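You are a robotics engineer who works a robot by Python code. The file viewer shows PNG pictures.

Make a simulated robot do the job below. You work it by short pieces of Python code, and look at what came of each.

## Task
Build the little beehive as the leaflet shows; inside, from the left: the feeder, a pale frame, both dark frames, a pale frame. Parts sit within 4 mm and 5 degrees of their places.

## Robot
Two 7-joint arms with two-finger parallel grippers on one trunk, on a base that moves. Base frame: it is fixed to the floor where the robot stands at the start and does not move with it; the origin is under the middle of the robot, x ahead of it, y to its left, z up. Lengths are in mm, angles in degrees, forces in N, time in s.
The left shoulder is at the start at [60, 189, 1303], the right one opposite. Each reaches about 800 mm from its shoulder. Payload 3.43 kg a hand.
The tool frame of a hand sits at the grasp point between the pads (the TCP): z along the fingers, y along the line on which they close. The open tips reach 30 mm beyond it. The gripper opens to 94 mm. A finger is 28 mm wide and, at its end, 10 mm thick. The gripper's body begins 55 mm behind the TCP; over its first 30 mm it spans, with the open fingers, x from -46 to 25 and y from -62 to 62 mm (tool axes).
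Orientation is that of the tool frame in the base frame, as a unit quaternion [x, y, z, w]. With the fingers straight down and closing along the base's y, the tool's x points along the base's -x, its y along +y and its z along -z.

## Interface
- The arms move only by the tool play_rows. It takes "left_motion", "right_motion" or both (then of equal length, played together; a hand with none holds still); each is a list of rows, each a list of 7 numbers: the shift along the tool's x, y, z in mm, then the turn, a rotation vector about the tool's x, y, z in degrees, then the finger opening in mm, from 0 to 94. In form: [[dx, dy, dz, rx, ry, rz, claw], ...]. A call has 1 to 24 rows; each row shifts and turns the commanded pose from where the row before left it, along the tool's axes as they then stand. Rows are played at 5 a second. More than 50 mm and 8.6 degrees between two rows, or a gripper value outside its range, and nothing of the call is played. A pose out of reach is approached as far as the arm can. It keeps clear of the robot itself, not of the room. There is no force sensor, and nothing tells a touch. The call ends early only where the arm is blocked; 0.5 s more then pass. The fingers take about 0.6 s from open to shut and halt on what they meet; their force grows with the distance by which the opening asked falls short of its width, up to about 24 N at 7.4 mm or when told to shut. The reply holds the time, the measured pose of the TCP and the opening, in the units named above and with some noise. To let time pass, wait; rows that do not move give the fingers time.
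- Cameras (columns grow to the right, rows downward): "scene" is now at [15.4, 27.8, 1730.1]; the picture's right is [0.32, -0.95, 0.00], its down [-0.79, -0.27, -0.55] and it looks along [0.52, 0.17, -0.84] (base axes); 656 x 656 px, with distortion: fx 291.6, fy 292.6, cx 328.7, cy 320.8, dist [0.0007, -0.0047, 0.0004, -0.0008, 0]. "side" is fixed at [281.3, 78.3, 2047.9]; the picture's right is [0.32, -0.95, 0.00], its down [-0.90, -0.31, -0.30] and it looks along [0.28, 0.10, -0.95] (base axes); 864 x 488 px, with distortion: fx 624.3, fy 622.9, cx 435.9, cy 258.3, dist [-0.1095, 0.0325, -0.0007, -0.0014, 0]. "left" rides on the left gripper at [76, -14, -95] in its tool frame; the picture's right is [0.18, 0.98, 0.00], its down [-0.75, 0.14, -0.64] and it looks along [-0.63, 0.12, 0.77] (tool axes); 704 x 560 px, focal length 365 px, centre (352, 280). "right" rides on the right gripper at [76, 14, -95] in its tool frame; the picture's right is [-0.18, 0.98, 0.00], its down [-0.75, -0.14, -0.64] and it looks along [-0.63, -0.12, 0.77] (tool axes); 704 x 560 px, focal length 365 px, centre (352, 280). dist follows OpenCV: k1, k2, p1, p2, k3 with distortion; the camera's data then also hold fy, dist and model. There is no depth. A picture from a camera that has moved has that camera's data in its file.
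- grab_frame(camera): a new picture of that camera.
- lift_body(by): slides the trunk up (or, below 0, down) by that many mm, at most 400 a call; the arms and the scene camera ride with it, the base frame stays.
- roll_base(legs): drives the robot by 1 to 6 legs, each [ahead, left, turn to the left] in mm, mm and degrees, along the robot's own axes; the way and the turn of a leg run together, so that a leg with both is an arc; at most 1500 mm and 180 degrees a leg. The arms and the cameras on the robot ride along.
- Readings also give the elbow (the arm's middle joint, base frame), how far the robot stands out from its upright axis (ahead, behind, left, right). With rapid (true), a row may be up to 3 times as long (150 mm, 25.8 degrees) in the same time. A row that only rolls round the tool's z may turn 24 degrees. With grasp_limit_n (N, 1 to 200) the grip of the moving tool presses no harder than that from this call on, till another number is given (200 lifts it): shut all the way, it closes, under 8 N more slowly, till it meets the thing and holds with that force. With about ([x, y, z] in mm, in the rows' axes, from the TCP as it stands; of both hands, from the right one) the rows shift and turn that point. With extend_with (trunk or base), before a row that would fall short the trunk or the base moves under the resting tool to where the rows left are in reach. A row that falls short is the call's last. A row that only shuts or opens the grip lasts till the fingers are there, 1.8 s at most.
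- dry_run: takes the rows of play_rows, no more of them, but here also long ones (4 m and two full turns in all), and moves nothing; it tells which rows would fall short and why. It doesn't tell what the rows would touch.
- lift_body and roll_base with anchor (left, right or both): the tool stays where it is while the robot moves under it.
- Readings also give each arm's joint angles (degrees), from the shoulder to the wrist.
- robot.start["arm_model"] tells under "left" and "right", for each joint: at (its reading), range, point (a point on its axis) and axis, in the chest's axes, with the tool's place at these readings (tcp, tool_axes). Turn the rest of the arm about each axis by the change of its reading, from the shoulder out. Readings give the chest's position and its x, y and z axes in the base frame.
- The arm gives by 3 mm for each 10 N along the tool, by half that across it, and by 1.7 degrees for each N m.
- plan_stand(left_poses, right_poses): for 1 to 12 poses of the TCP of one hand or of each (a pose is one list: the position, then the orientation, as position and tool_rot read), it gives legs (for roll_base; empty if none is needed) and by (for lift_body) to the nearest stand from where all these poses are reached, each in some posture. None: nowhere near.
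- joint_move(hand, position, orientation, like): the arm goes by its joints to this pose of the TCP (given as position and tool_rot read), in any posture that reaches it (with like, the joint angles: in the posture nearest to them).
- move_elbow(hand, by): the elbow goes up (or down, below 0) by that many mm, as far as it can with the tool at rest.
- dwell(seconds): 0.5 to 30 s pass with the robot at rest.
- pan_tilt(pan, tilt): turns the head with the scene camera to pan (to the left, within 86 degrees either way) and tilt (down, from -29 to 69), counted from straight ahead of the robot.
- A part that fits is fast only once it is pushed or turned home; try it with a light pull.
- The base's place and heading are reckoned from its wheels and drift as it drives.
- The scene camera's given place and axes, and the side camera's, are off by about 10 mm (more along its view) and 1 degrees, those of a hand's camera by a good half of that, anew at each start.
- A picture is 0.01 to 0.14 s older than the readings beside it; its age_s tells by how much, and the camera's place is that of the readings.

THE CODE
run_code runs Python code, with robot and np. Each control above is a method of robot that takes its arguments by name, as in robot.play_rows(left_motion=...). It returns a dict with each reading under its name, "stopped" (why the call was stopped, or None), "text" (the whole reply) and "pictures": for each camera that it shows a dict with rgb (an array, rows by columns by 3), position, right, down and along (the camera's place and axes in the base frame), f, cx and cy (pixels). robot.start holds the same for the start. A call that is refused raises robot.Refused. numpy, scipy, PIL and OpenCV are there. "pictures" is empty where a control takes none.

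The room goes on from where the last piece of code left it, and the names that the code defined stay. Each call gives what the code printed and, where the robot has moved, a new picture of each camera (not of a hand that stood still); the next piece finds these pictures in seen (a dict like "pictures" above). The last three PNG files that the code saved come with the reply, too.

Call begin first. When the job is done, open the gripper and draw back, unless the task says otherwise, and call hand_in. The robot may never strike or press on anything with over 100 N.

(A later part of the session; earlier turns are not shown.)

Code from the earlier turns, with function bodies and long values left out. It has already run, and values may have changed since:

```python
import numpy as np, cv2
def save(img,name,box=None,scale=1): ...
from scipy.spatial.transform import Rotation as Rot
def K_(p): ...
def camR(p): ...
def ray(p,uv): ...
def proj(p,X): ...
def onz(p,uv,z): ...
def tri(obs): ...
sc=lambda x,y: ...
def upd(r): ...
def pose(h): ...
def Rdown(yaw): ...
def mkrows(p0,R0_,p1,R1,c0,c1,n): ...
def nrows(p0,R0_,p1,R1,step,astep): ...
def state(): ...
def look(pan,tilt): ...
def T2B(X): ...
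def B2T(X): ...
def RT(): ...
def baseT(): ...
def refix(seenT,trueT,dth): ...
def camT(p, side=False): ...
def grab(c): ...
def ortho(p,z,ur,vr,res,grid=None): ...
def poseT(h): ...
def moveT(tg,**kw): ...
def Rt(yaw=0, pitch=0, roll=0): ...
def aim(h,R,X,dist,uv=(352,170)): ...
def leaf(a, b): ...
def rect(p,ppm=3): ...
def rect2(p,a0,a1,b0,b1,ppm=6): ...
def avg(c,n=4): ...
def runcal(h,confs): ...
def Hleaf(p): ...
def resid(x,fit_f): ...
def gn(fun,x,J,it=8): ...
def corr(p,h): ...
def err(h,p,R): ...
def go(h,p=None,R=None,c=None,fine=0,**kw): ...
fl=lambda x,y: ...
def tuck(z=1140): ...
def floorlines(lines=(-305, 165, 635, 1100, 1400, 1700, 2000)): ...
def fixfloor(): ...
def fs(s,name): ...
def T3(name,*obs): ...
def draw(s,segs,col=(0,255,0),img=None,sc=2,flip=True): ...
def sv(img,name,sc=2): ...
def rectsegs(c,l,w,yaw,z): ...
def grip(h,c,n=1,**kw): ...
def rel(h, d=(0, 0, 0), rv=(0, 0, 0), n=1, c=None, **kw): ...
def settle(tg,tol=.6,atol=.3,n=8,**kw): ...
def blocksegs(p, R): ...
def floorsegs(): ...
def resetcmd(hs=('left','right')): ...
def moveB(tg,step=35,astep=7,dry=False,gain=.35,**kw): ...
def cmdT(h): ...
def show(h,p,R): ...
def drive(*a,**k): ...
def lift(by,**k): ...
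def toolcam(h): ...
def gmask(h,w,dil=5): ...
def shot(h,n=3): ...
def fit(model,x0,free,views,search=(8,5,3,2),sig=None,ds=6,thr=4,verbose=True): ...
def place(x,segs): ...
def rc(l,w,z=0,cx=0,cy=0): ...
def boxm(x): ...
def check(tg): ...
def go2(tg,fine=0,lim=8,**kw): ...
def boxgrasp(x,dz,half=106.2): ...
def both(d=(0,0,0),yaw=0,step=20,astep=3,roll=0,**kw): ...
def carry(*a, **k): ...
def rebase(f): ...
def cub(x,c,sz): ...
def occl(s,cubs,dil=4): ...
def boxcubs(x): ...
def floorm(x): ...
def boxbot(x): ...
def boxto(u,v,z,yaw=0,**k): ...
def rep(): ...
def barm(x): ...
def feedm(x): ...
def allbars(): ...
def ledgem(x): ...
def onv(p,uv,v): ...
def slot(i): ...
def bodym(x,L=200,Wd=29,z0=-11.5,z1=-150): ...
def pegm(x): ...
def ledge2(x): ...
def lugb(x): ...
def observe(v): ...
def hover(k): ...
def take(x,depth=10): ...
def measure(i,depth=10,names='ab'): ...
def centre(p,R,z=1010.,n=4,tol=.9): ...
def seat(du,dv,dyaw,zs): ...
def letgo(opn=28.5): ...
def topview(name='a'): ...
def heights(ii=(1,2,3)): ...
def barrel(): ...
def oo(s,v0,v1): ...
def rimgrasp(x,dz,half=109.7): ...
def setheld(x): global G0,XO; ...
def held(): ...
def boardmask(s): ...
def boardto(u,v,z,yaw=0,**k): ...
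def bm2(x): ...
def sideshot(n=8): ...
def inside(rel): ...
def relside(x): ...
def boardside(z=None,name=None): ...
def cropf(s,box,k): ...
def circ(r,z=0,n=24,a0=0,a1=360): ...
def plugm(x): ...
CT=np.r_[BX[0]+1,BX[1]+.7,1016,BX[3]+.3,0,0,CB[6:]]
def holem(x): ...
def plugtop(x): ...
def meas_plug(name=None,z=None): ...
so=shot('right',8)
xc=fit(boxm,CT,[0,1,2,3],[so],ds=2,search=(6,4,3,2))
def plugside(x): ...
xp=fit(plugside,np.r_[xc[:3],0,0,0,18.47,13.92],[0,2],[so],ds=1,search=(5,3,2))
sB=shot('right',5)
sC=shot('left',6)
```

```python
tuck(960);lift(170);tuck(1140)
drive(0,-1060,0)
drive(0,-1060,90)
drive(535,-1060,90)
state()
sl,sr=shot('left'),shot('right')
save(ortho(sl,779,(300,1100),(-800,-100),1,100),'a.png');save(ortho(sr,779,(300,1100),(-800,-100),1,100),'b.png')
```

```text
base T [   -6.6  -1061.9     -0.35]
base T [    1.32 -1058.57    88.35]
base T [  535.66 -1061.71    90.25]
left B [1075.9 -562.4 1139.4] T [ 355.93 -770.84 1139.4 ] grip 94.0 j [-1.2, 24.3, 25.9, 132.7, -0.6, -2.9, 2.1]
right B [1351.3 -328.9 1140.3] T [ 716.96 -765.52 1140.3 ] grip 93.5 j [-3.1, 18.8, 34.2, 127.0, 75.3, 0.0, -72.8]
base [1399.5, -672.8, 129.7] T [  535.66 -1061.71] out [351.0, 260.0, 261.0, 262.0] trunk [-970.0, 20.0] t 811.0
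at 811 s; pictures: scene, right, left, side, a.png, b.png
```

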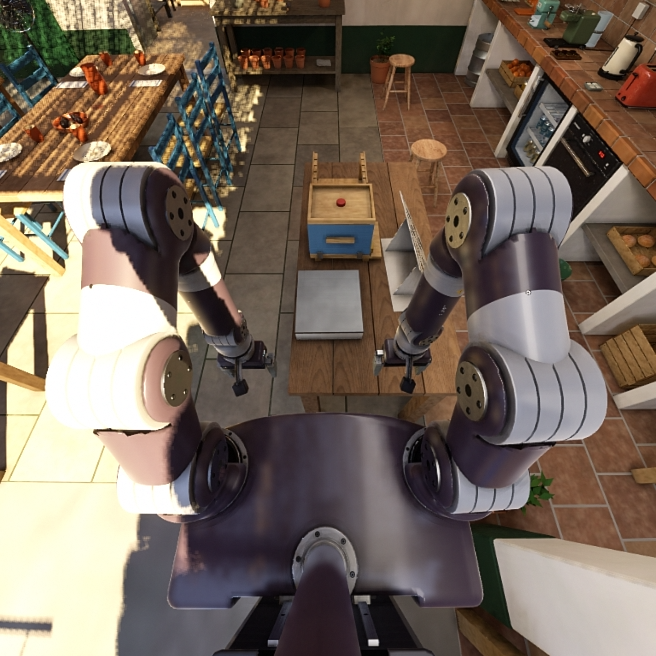

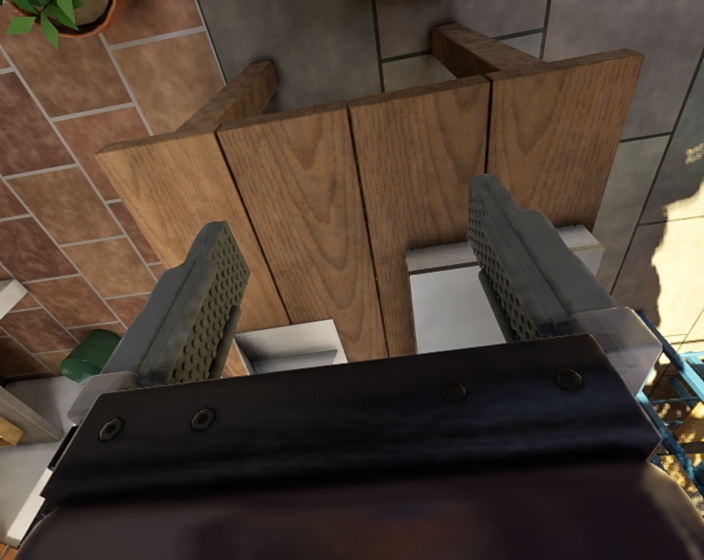

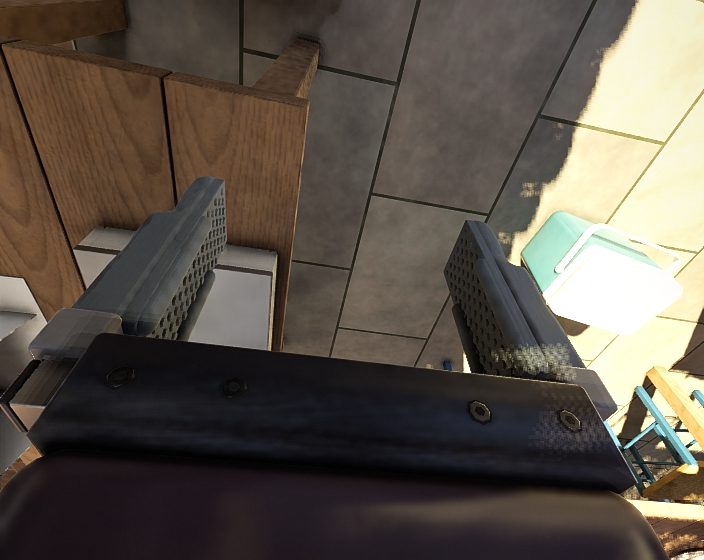

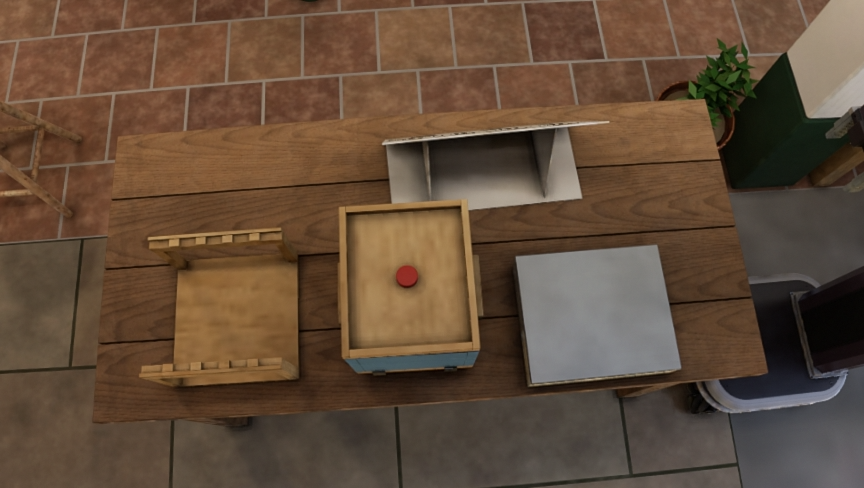

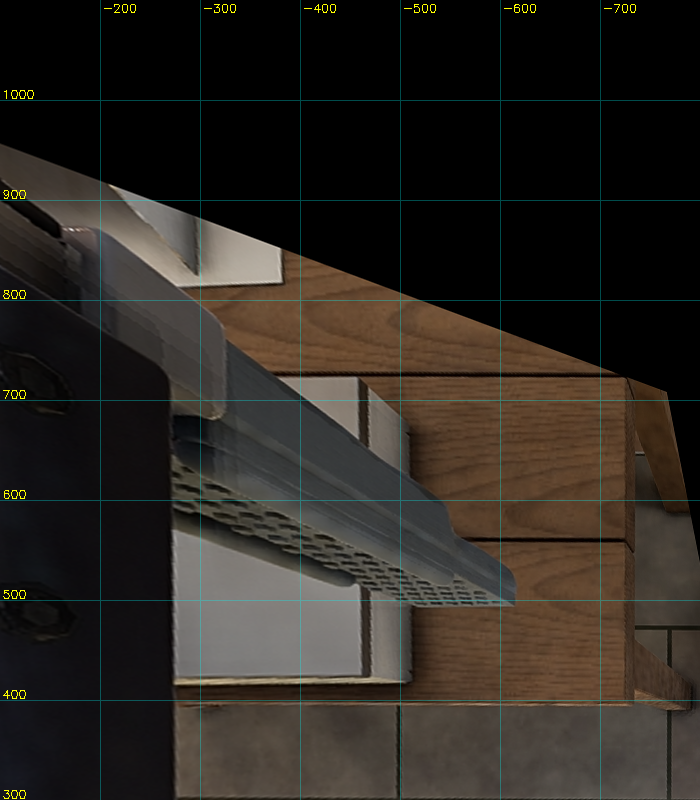

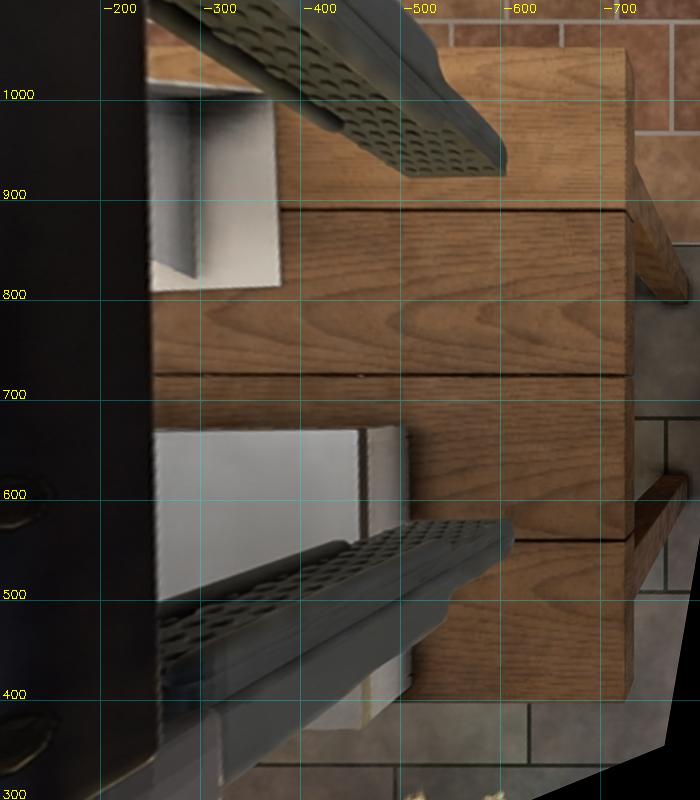

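```python
print('leg',onz(sl,(296,38),0),onz(sl,(320,42),0),onz(sr,(432,26),0),onz(sr,(455,22),0),onz(sr,(252,62),0),onz(sr,(272,59),0))
print('table',onz(sl,(307,107),779),onz(sr,(643,56),779),onz(sr,(97,156),779))
look(0,60)
lift(-150)
go2({'left':([450,-560,1040],Rt(90),94),'right':([640,-560,1040],Rt(90),94)})
sl,sr=shot('left',5),shot('right',5);fs(sl,'a.png');fs(sr,'b.png');state()
```

```text
leg [ 494.93 -693.81    0.  ] [ 426.64 -697.28    0.  ] [ 492.12 -695.34    0.  ] [ 428.65 -693.81    0.  ] [1017.99 -696.49    0.  ] [ 957.64 -693.91    0.  ]
table [ 396.38 -724.95  779.  ] [ 398.41 -721.82  779.  ] [1048.83 -721.98  779.  ]
left B [1013.3 -339.8 1039.8] T [ 449.03 -559.18 1039.8 ] grip 94.0 j [-12.8, 41.7, 12.7, 87.3, 0.2, 38.1, 12.6]
right B [1161.7 -218.6 1036.9] T [ 640.63 -559.88 1036.9 ] grip 93.5 j [-11.1, 39.9, 16.0, 86.3, -0.2, 37.8, 11.7]
base [1399.5, -672.9, 129.7] T [  535.6  -1061.78] out [550.0, 260.0, 267.0, 266.0] trunk [-820.0, 170.0] t 817.8
at 818 s; pictures: scene, right, left, side, a.png, b.png
```

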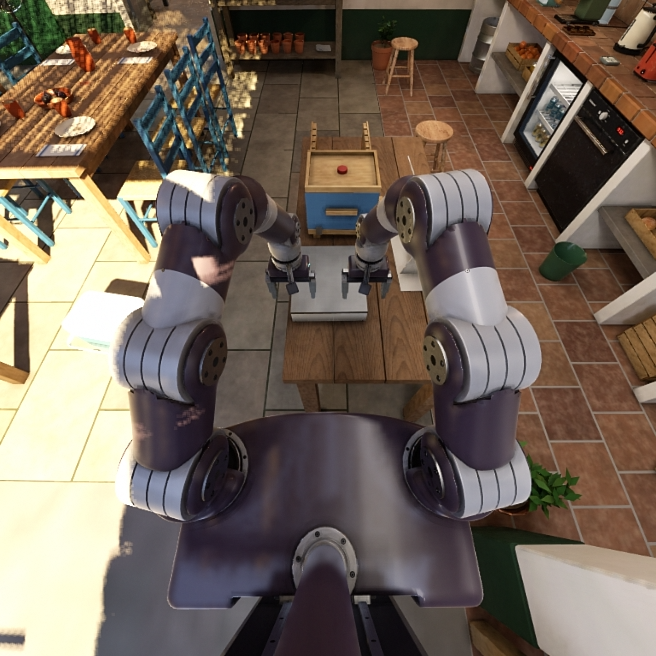

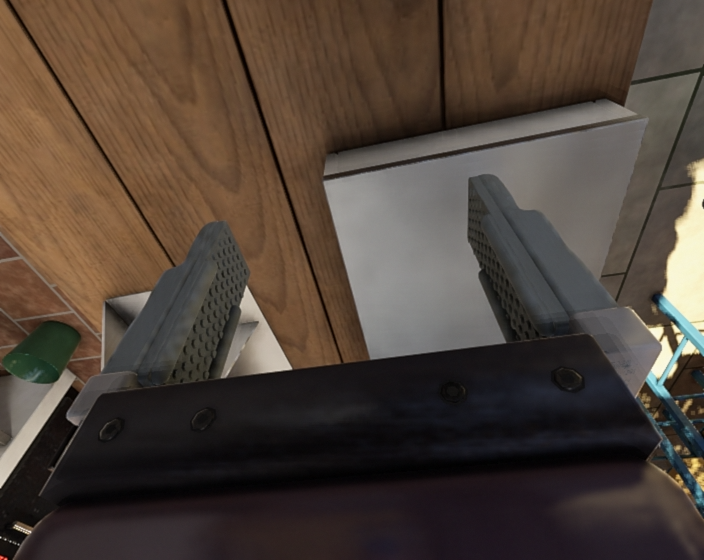

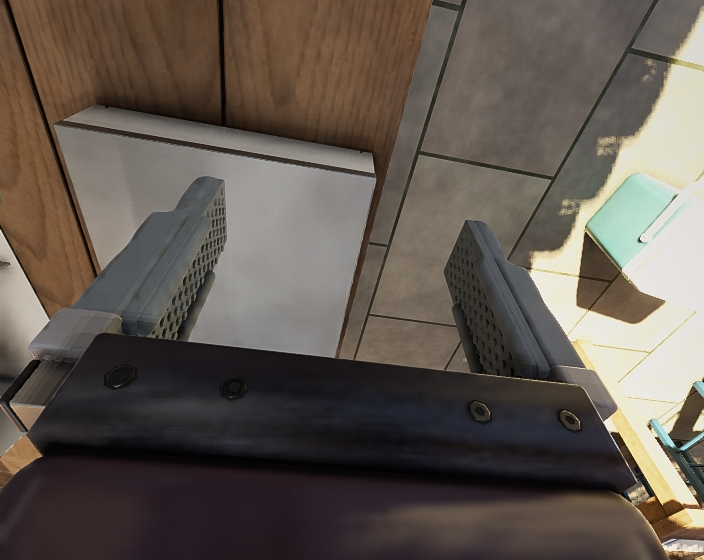

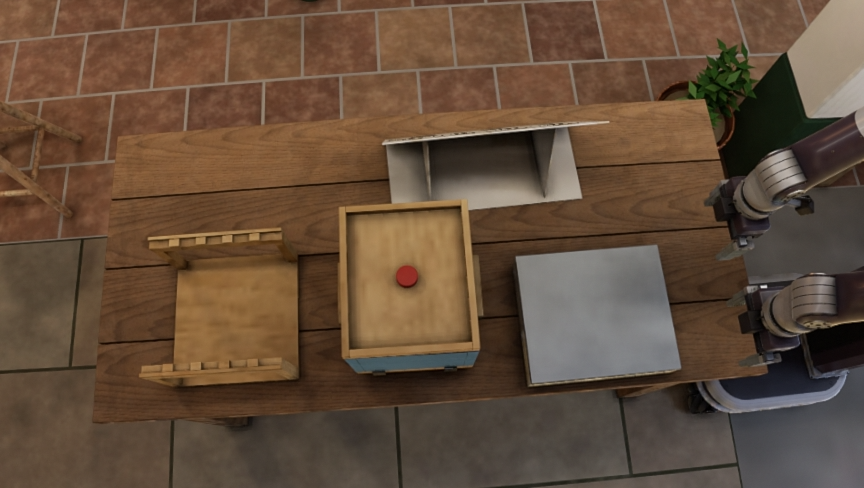

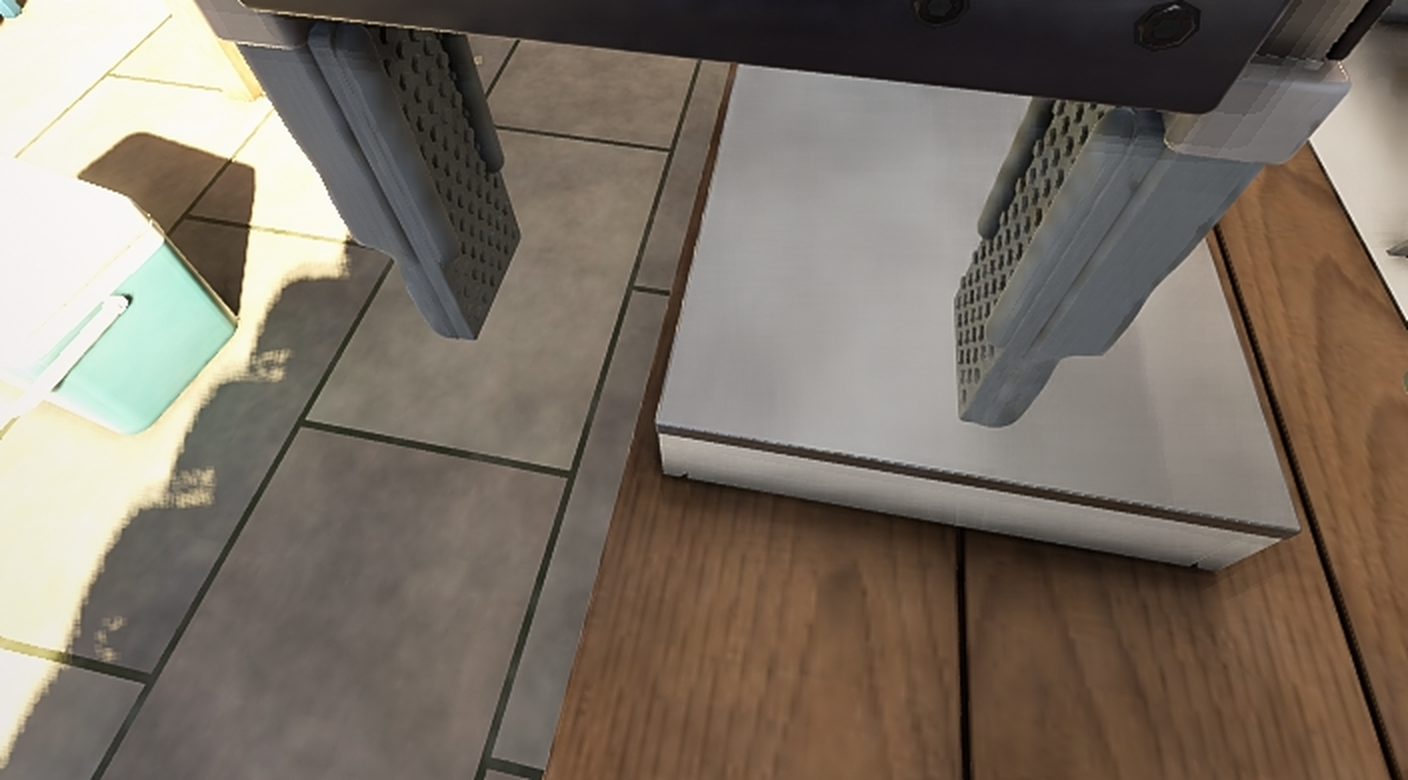

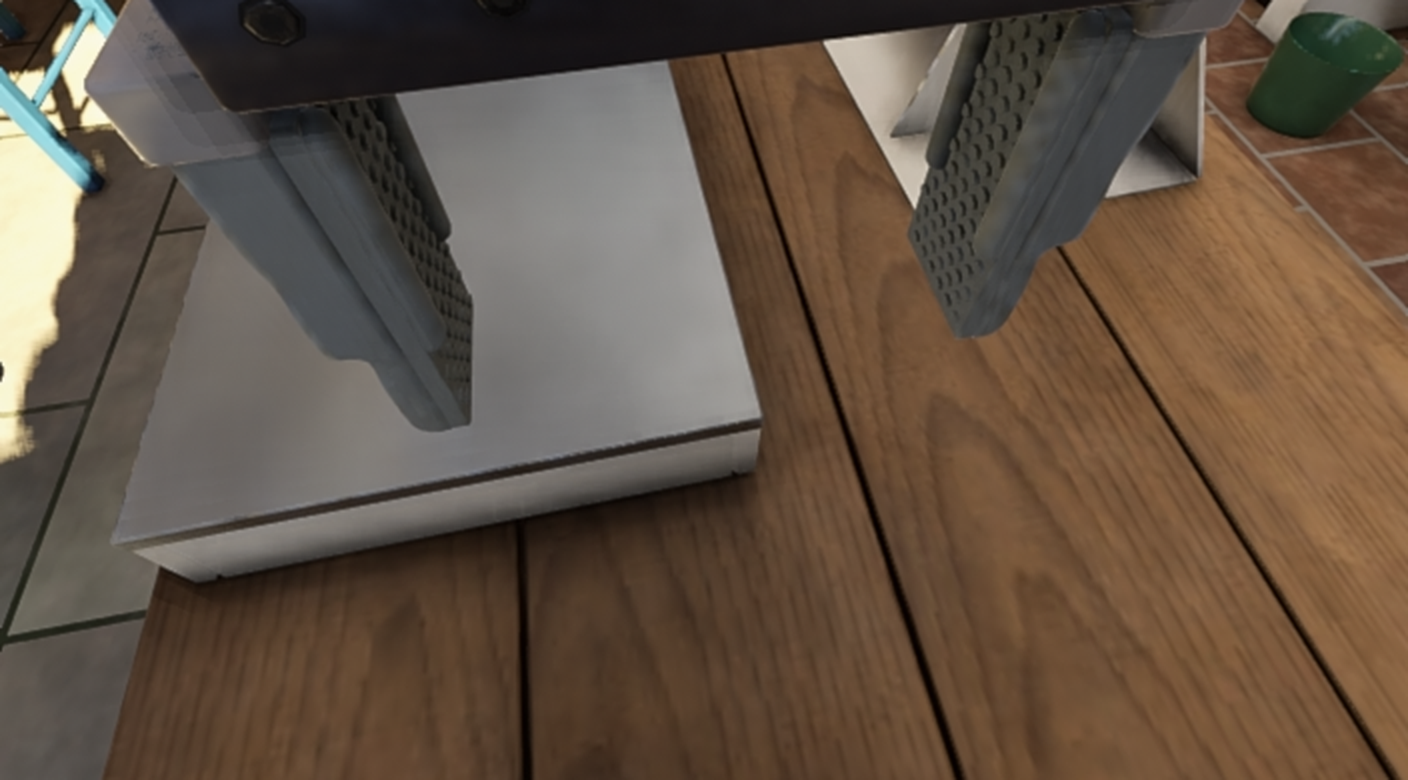

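```python
a=T3('top L',(sl,(656,425)),(sr,(113,543)));b=T3('top R',(sl,(1301,529)),(sr,(762,418)))
T3('bot L',(sl,(663,474)),(sr,(199,583)));T3('bot R',(sl,(1214,571)),(sr,(755,471)))
T3('notch L',(sl,(687,474)),(sr,(219,576)));T3('notch R',(sl,(1197,564)),(sr,(735,473)))
print(np.linalg.norm(a-b))
def roofm(x): return place(x,rc(x[6],x[7]))
RF=np.r_[(a+b)/2+[0,152,0],90,0,0,305,262]
RF=fit(roofm,RF,[0,1,2,3,7],[sl,sr],ds=2,search=(5,3,2))
drive(RF[0],-982,90)
go2({'left':([450,-470,1050],Rt(90,10),94),'right':([640,-470,1050],Rt(90,10),94)})
sl2,sr2=shot('left',5),shot('right',5)
RF=fit(roofm,RF,[0,1,2,3,6,7],[sl2,sr2],ds=2,search=(10,5,3,2))
sv(draw(sl2,roofm(RF)),'a.png');sv(draw(sr2,roofm(RF)),'b.png');state()
```

```text
top L [ 415.08 -512.06  838.96] [0.1, 0.1]
top R [ 674.33 -508.53  839.8 ] [1.0, 1.0]
bot L [ 415.09 -511.21  777.01] [0.5, 0.5]
bot R [ 674.81 -507.81  775.71] [0.7, 0.7]
notch L [ 427.61 -512.13  784.71] [0.8, 0.8]
notch R [ 664.1  -508.82  782.11] [1.1, 1.1]
259.2715728108001
fit [ 542.8  -357.91  839.32   90.63    0.      0.    305.    260.63] n 610 inl 604 med 0.26
base T [ 548.01 -981.86   90.25]
fit [ 542.94 -364.79  841.28   90.55    0.      0.    302.5   258.31] n 637 inl 615 med 0.28
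left B [ 958.7 -273.1 1052.2] T [ 449.25 -472.98 1052.2 ] grip 94.0 j [-12.9, 34.6, 15.8, 93.6, -4.5, 26.2, 16.5]
right B [1105.  -152.5 1053. ] T [ 638.85 -472.81 1053.  ] grip 93.5 j [-12.9, 33.4, 17.9, 92.5, -5.3, 26.5, 17.8]
base [1358.4, -603.4, 129.7] T [ 548.02 -982.  ] out [543.0, 263.0, 267.0, 267.0] trunk [-820.0, 170.0] t 820.2
at 820 s; pictures: scene, right, left, side, a.png, b.png
```

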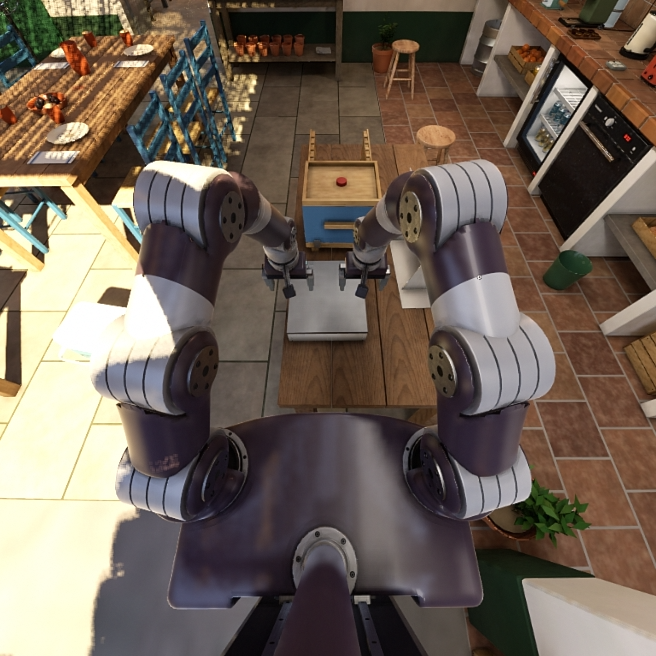

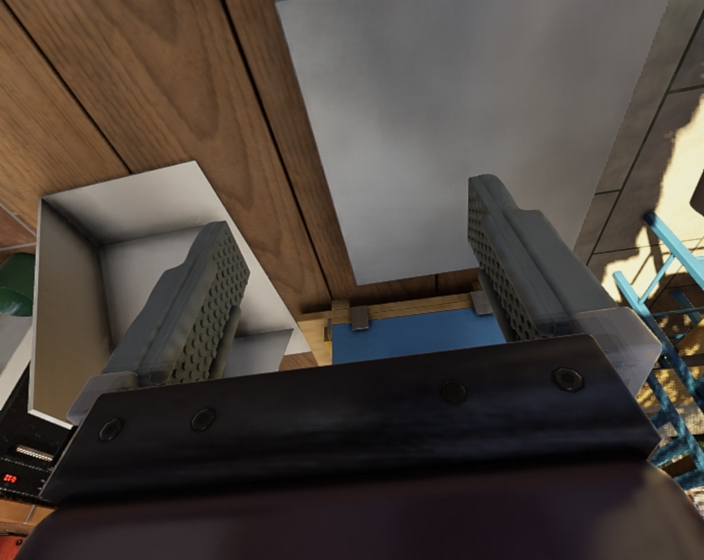

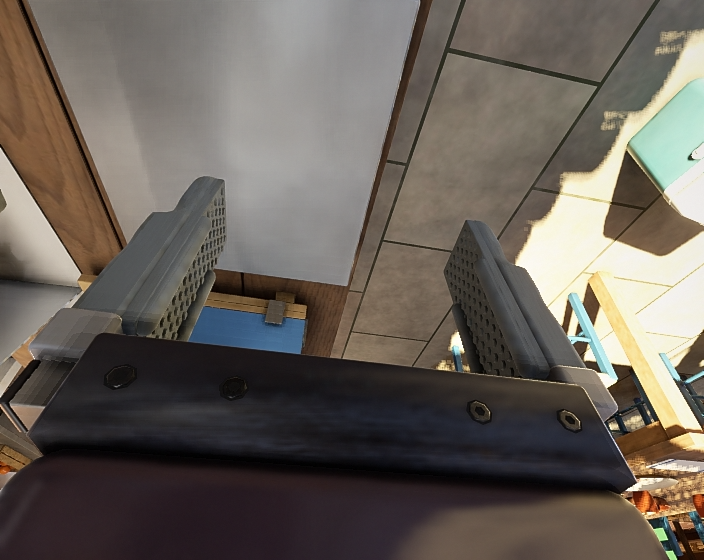

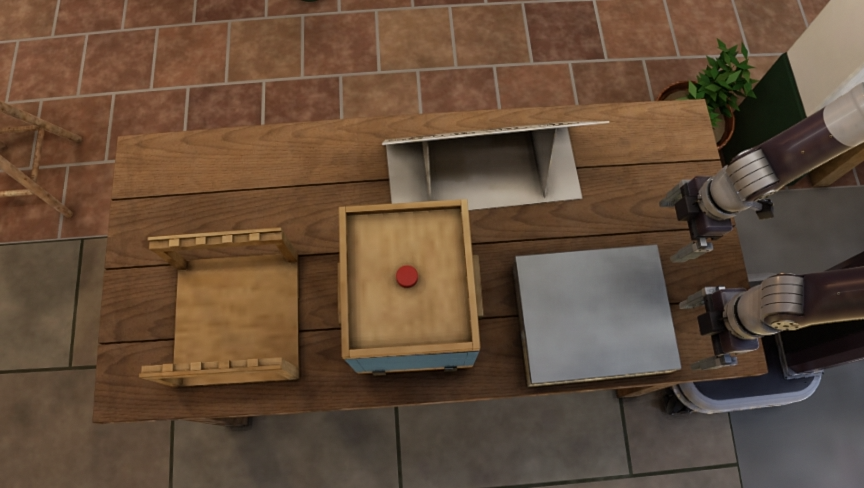

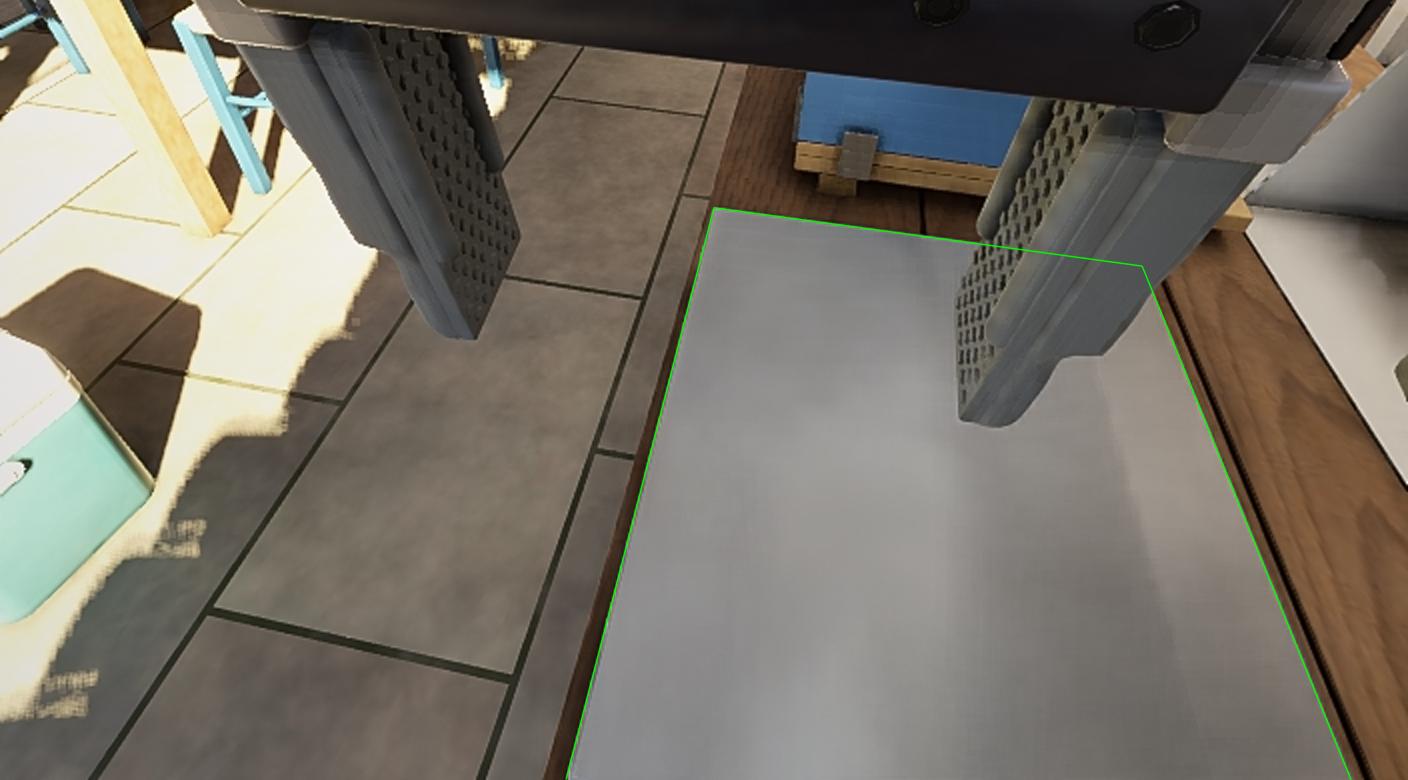

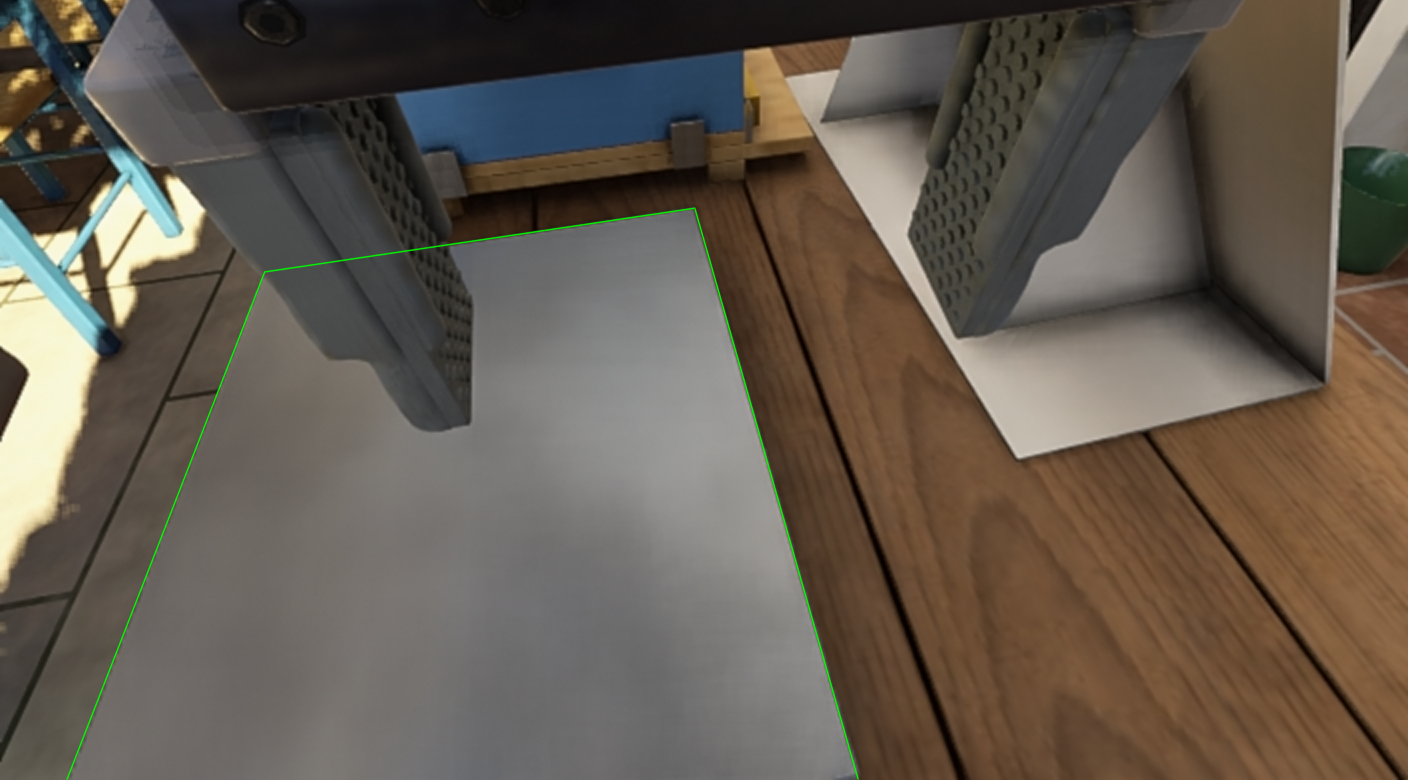

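```python
RF=np.r_[543,-363.5,840,90.55,0,0,300,259.5]
def clasp(x,gap,dz=-8,along=0,pitch=8,c=None):
    # gap: distance of the fingertips' edge from the skirt (negative = squeeze)
    R=Rot.from_euler('z',x[3],degrees=True);e=x[7]/2+30*np.sin(np.radians(pitch))+14*np.cos(np.radians(pitch))+gap
    return {'left':(x[:3]+R.apply([along,e,dz]),Rt(x[3]-90,pitch),c),'right':(x[:3]+R.apply([along,-e,dz]),Rt(x[3]+90,pitch),c)}
G=clasp(RF,12,170,-105,c=60)
go2({h:(G[h][0],Rt(90+(-45 if h=='left' else 45),4),60) for h in G})
go2(G)
lift(-60)
go2(clasp(RF,12,60,-105,c=60),fine=1)
sl,sr=shot('left',5),shot('right',5)
xl=fit(roofm,RF,[0,1,3],[sl],ds=2,search=(6,3,2));xr=fit(roofm,RF,[0,1,3],[sr],ds=2,search=(6,3,2))
sv(draw(sl,roofm(xl)),'a.png');sv(draw(sr,roofm(xr)),'b.png');state()
print(check(clasp(RF,12,-8,-105)))
```

```text
fit [ 545.29 -361.48  840.     90.79    0.      0.    300.    259.5 ] n 149 inl 140 med 0.15
fit [ 542.6  -362.16  840.     90.72    0.      0.    300.    259.5 ] n 132 inl 129 med 0.01
left B [ 906.5 -312.   900.7] T [ 384.23 -469.85  900.7 ] grip 60.2 j [-0.1, 49.4, 19.0, 81.1, 16.1, 31.2, -103.7]
right B [1150.1 -107.1  898. ] T [ 702.52 -466.41  898.  ] grip 59.8 j [-0.1, 48.4, 21.6, 78.8, 15.2, 31.7, -103.1]
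base [1358.4, -603.4, 129.7] T [ 548.02 -982.  ] out [561.0, 263.0, 278.0, 279.0] trunk [-760.0, 230.0] t 828.1
(True, 'every row is in reach')
at 828 s; pictures: scene, right, left, side, a.png, b.png
```

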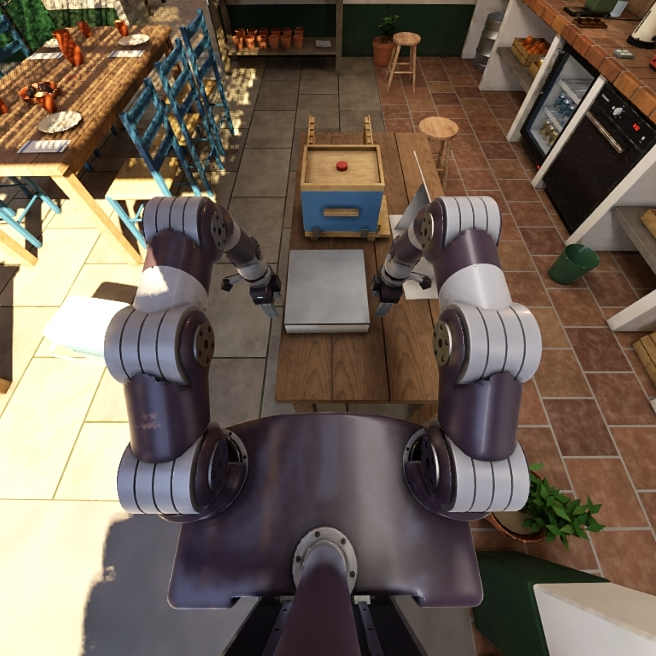

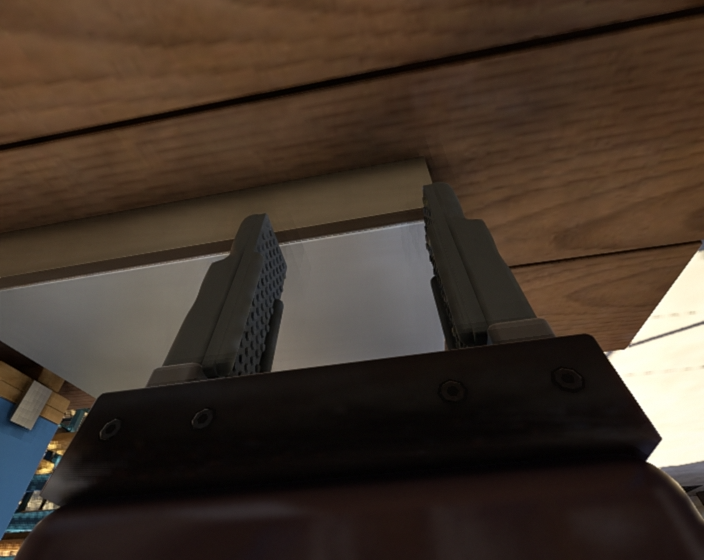

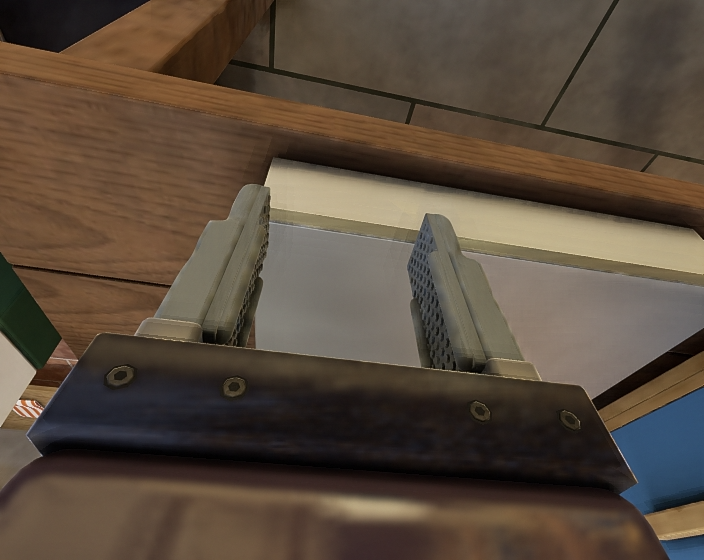

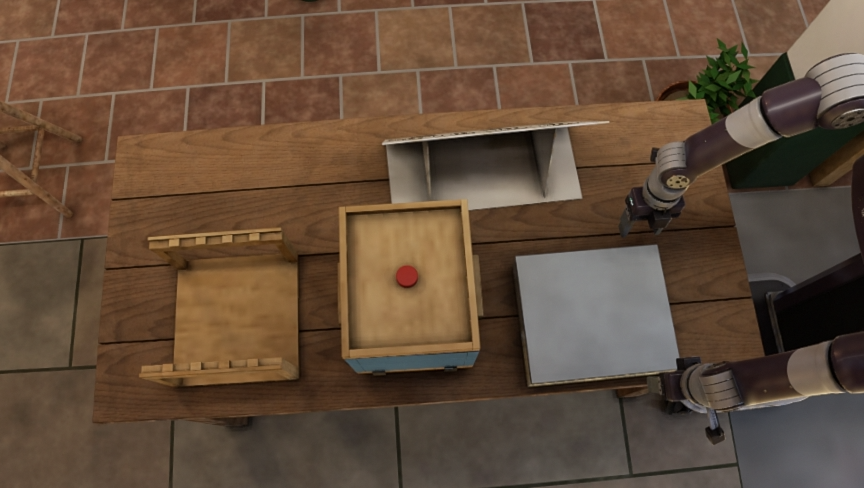

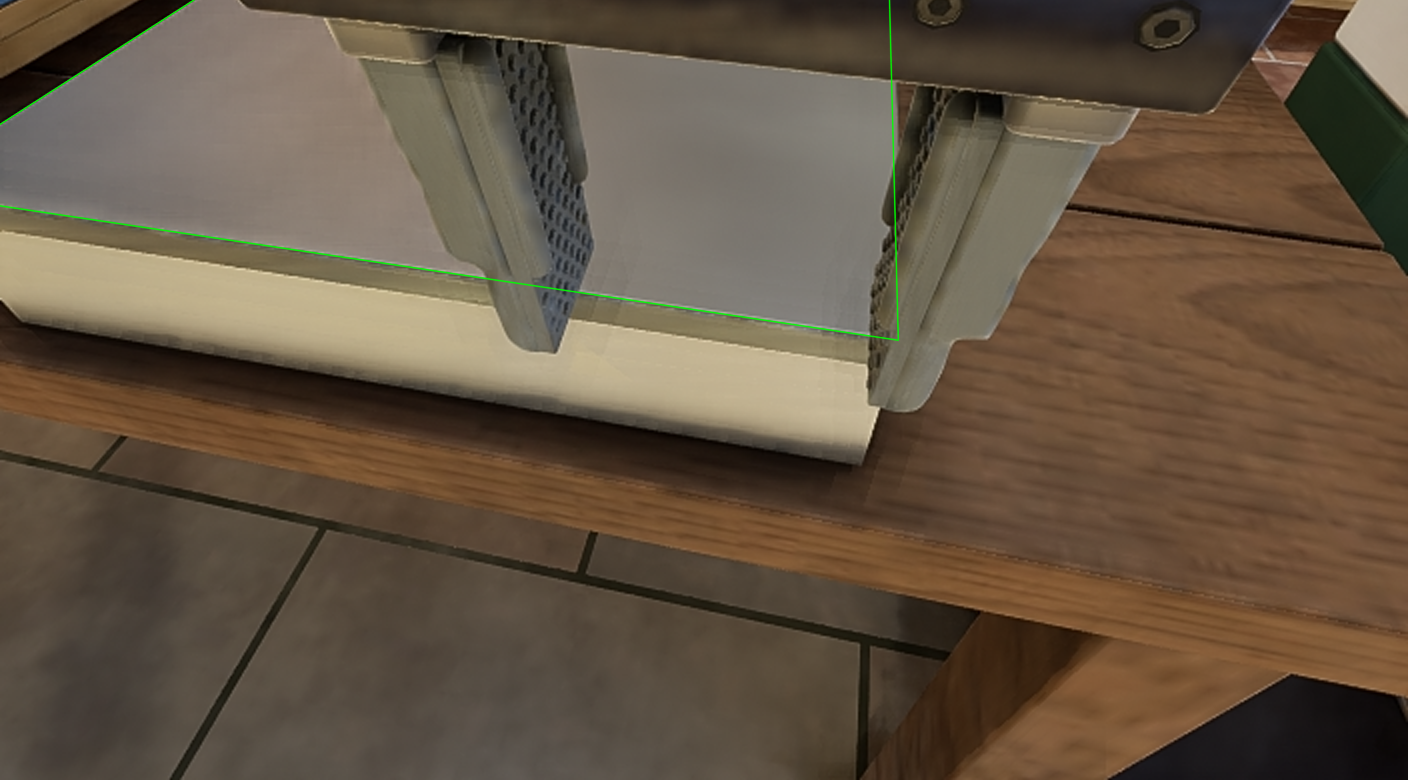

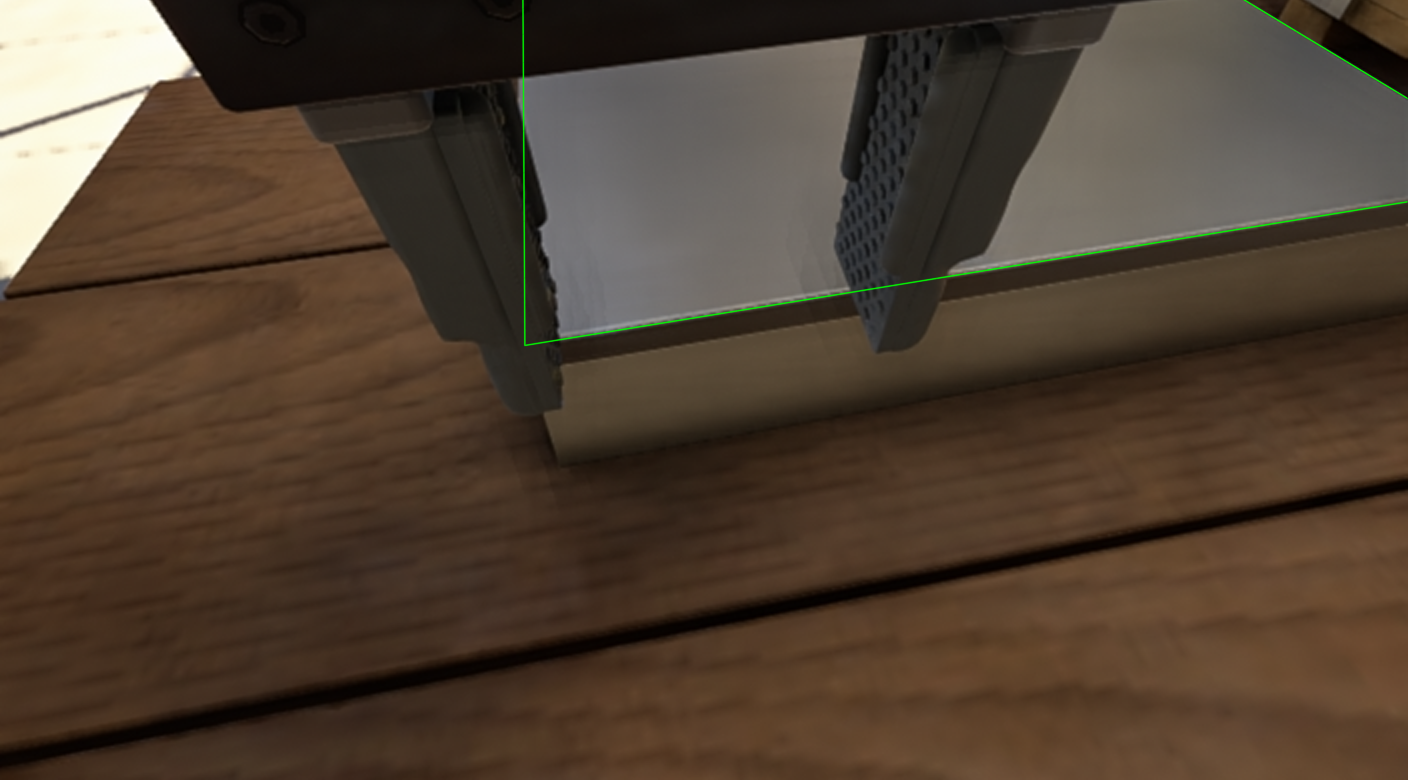

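```python
RF[:4]=[543.8,-362,840,90.7]
go2(clasp(RF,10,-6,-98,c=60),fine=1,step=12)
def span():
    H={h:poseT(h)[0] for h in('left','right')};C={h:cmdT(h)[0] for h in H}
    m=np.linalg.norm((H['left']-H['right'])[:2]);c=np.linalg.norm((C['left']-C['right'])[:2]);return round(m,1),round(c,1),round(m-c,1)
def squeeze(d):
    C={h:cmdT(h) for h in('left','right')};n=C['left'][0]-C['right'][0];n[2]=0;n/=np.linalg.norm(n)
    go2({'left':(C['left'][0]-d*n,C['left'][1],None),'right':(C['right'][0]+d*n,C['right'][1],None)},step=3,gain=0,lim=12)
    return span()
print(span())
for i in range(8):
    sp=squeeze(3 if i<2 else 2);print(i,sp)
    if sp[2]>5.5: break
fs(shot('left'),'a.png');state()
```

```text
(np.float64(314.8), np.float64(315.3), np.float64(-0.5))
0 (np.float64(308.8), np.float64(309.3), np.float64(-0.5))
1 (np.float64(303.1), np.float64(303.3), np.float64(-0.2))
2 (np.float64(297.8), np.float64(299.3), np.float64(-1.5))
3 (np.float64(293.0), np.float64(295.3), np.float64(-2.3))
4 (np.float64(293.1), np.float64(291.3), np.float64(1.8))
5 (np.float64(294.1), np.float64(287.3), np.float64(6.8))
left B [ 911.8 -296.2  834. ] T [ 398.36 -461.02  834.  ] grip 60.2 j [-2.3, 60.5, 19.3, 72.7, 15.7, 27.9, -101.3]
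right B [1137.1 -107.1  835.4] T [ 692.49 -458.15  835.4 ] grip 59.8 j [-1.5, 59.9, 21.3, 69.9, 15.6, 29.8, -102.4]
base [1358.4, -603.4, 129.7] T [ 548.02 -982.  ] out [571.0, 263.0, 262.0, 267.0] trunk [-760.0, 230.0] t 833.9
at 834 s; pictures: scene, right, left, side, a.png
```

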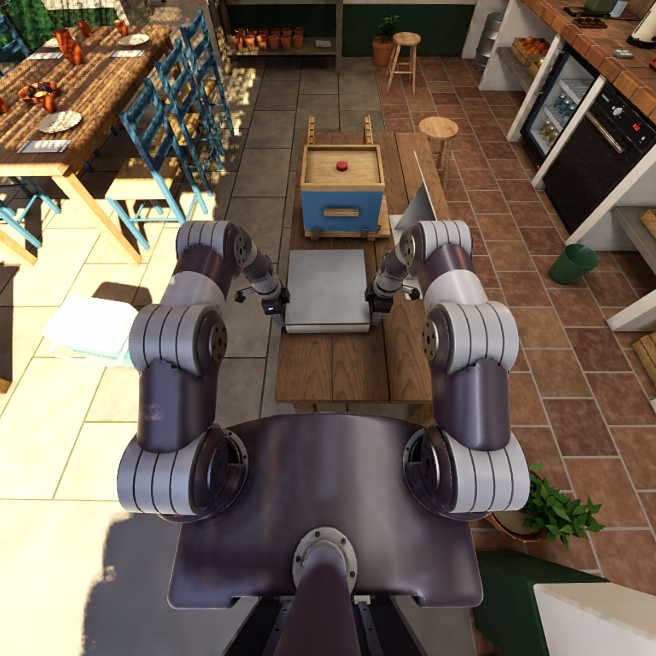

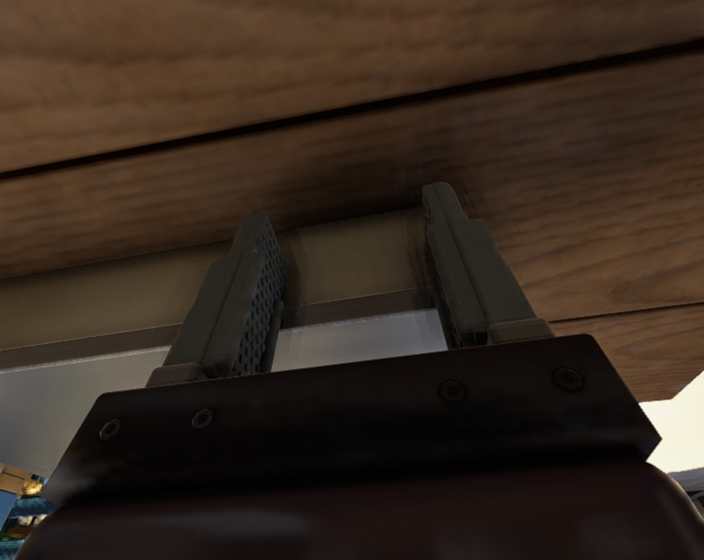

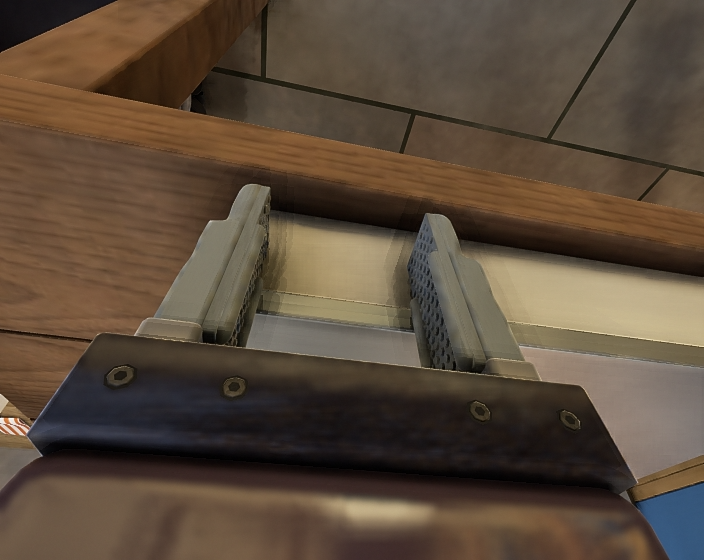

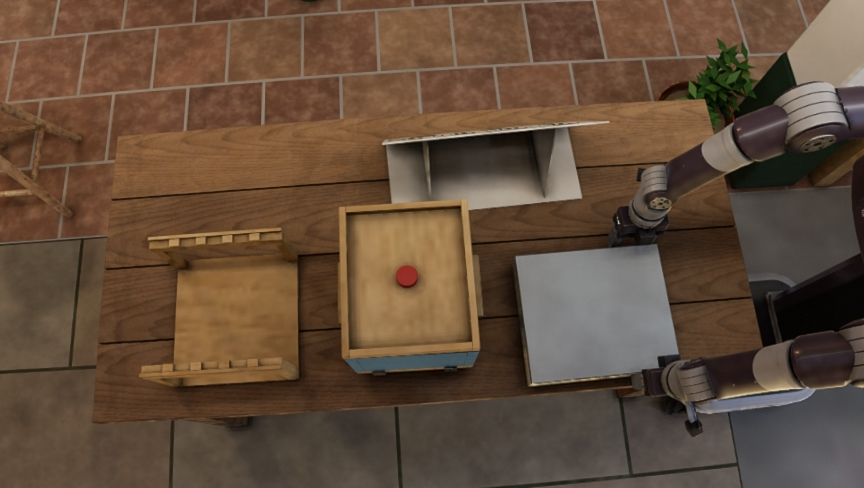

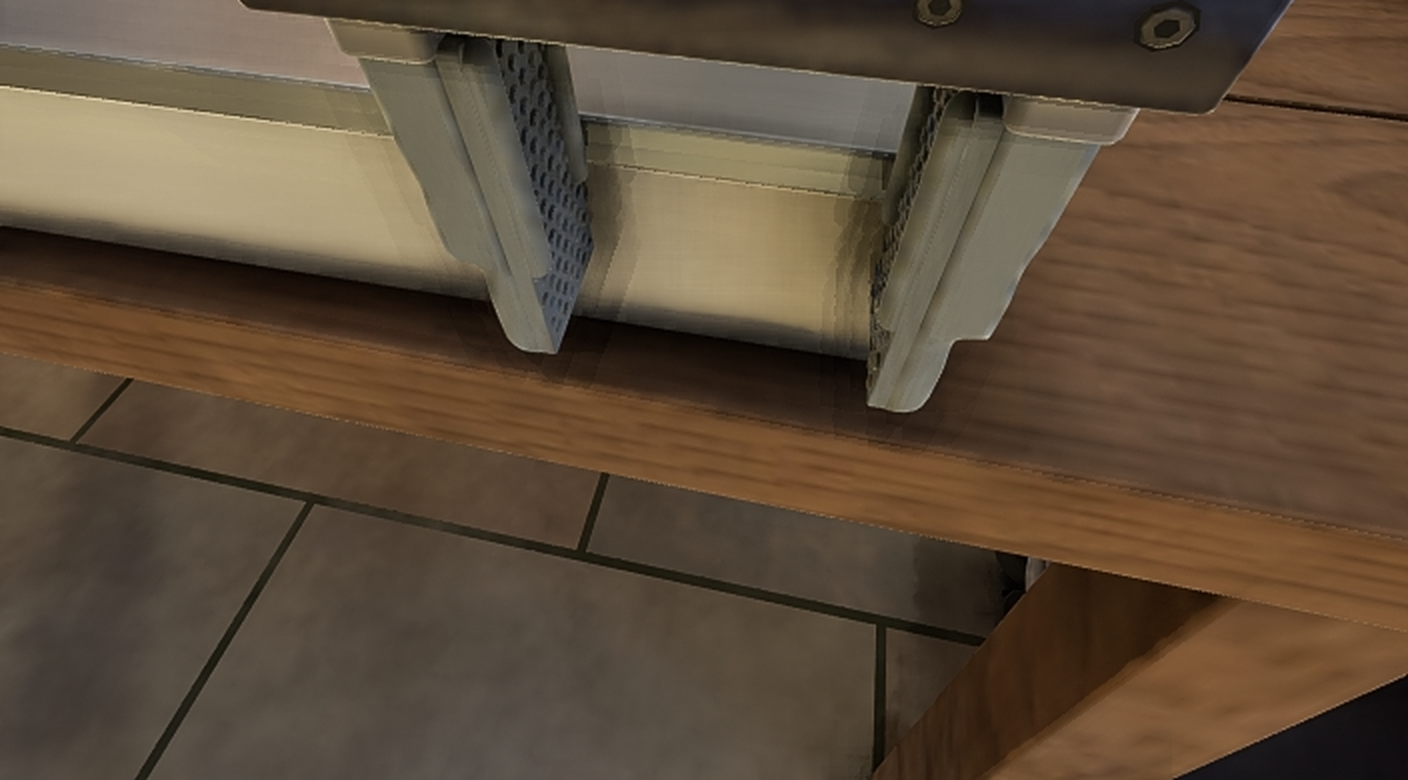

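```python
setheld(RF)
both((2,-20,0),step=5);print(span(),held())
s1=shot('left')
both((6,-120,0),step=10);print(span(),held())
fs(s1,'a.png');fs(shot('left'),'b.png');state()
```

```text
(np.float64(292.3), np.float64(287.3), np.float64(5.0)) [ 543.83 -383.03  838.7    90.9     0.     -0.43]
(np.float64(288.9), np.float64(287.3), np.float64(1.6)) [ 551.98 -503.24  840.55   90.85    0.      0.21]
left B [1010.3 -398.5  835.1] T [ 409.42 -602.6   835.1 ] grip 60.3 j [-4.8, 32.9, 52.4, 86.9, 47.5, 10.1, -131.0]
right B [1231.1 -212.2  835.4] T [ 698.29 -599.04  835.4 ] grip 59.5 j [-1.5, 32.4, 52.8, 86.6, 44.4, 10.9, -131.9]
base [1358.4, -603.4, 129.7] T [ 548.02 -982.  ] out [433.0, 263.0, 260.0, 272.0] trunk [-760.0, 230.0] t 838.2
at 838 s; pictures: scene, right, left, side, a.png, b.png
```

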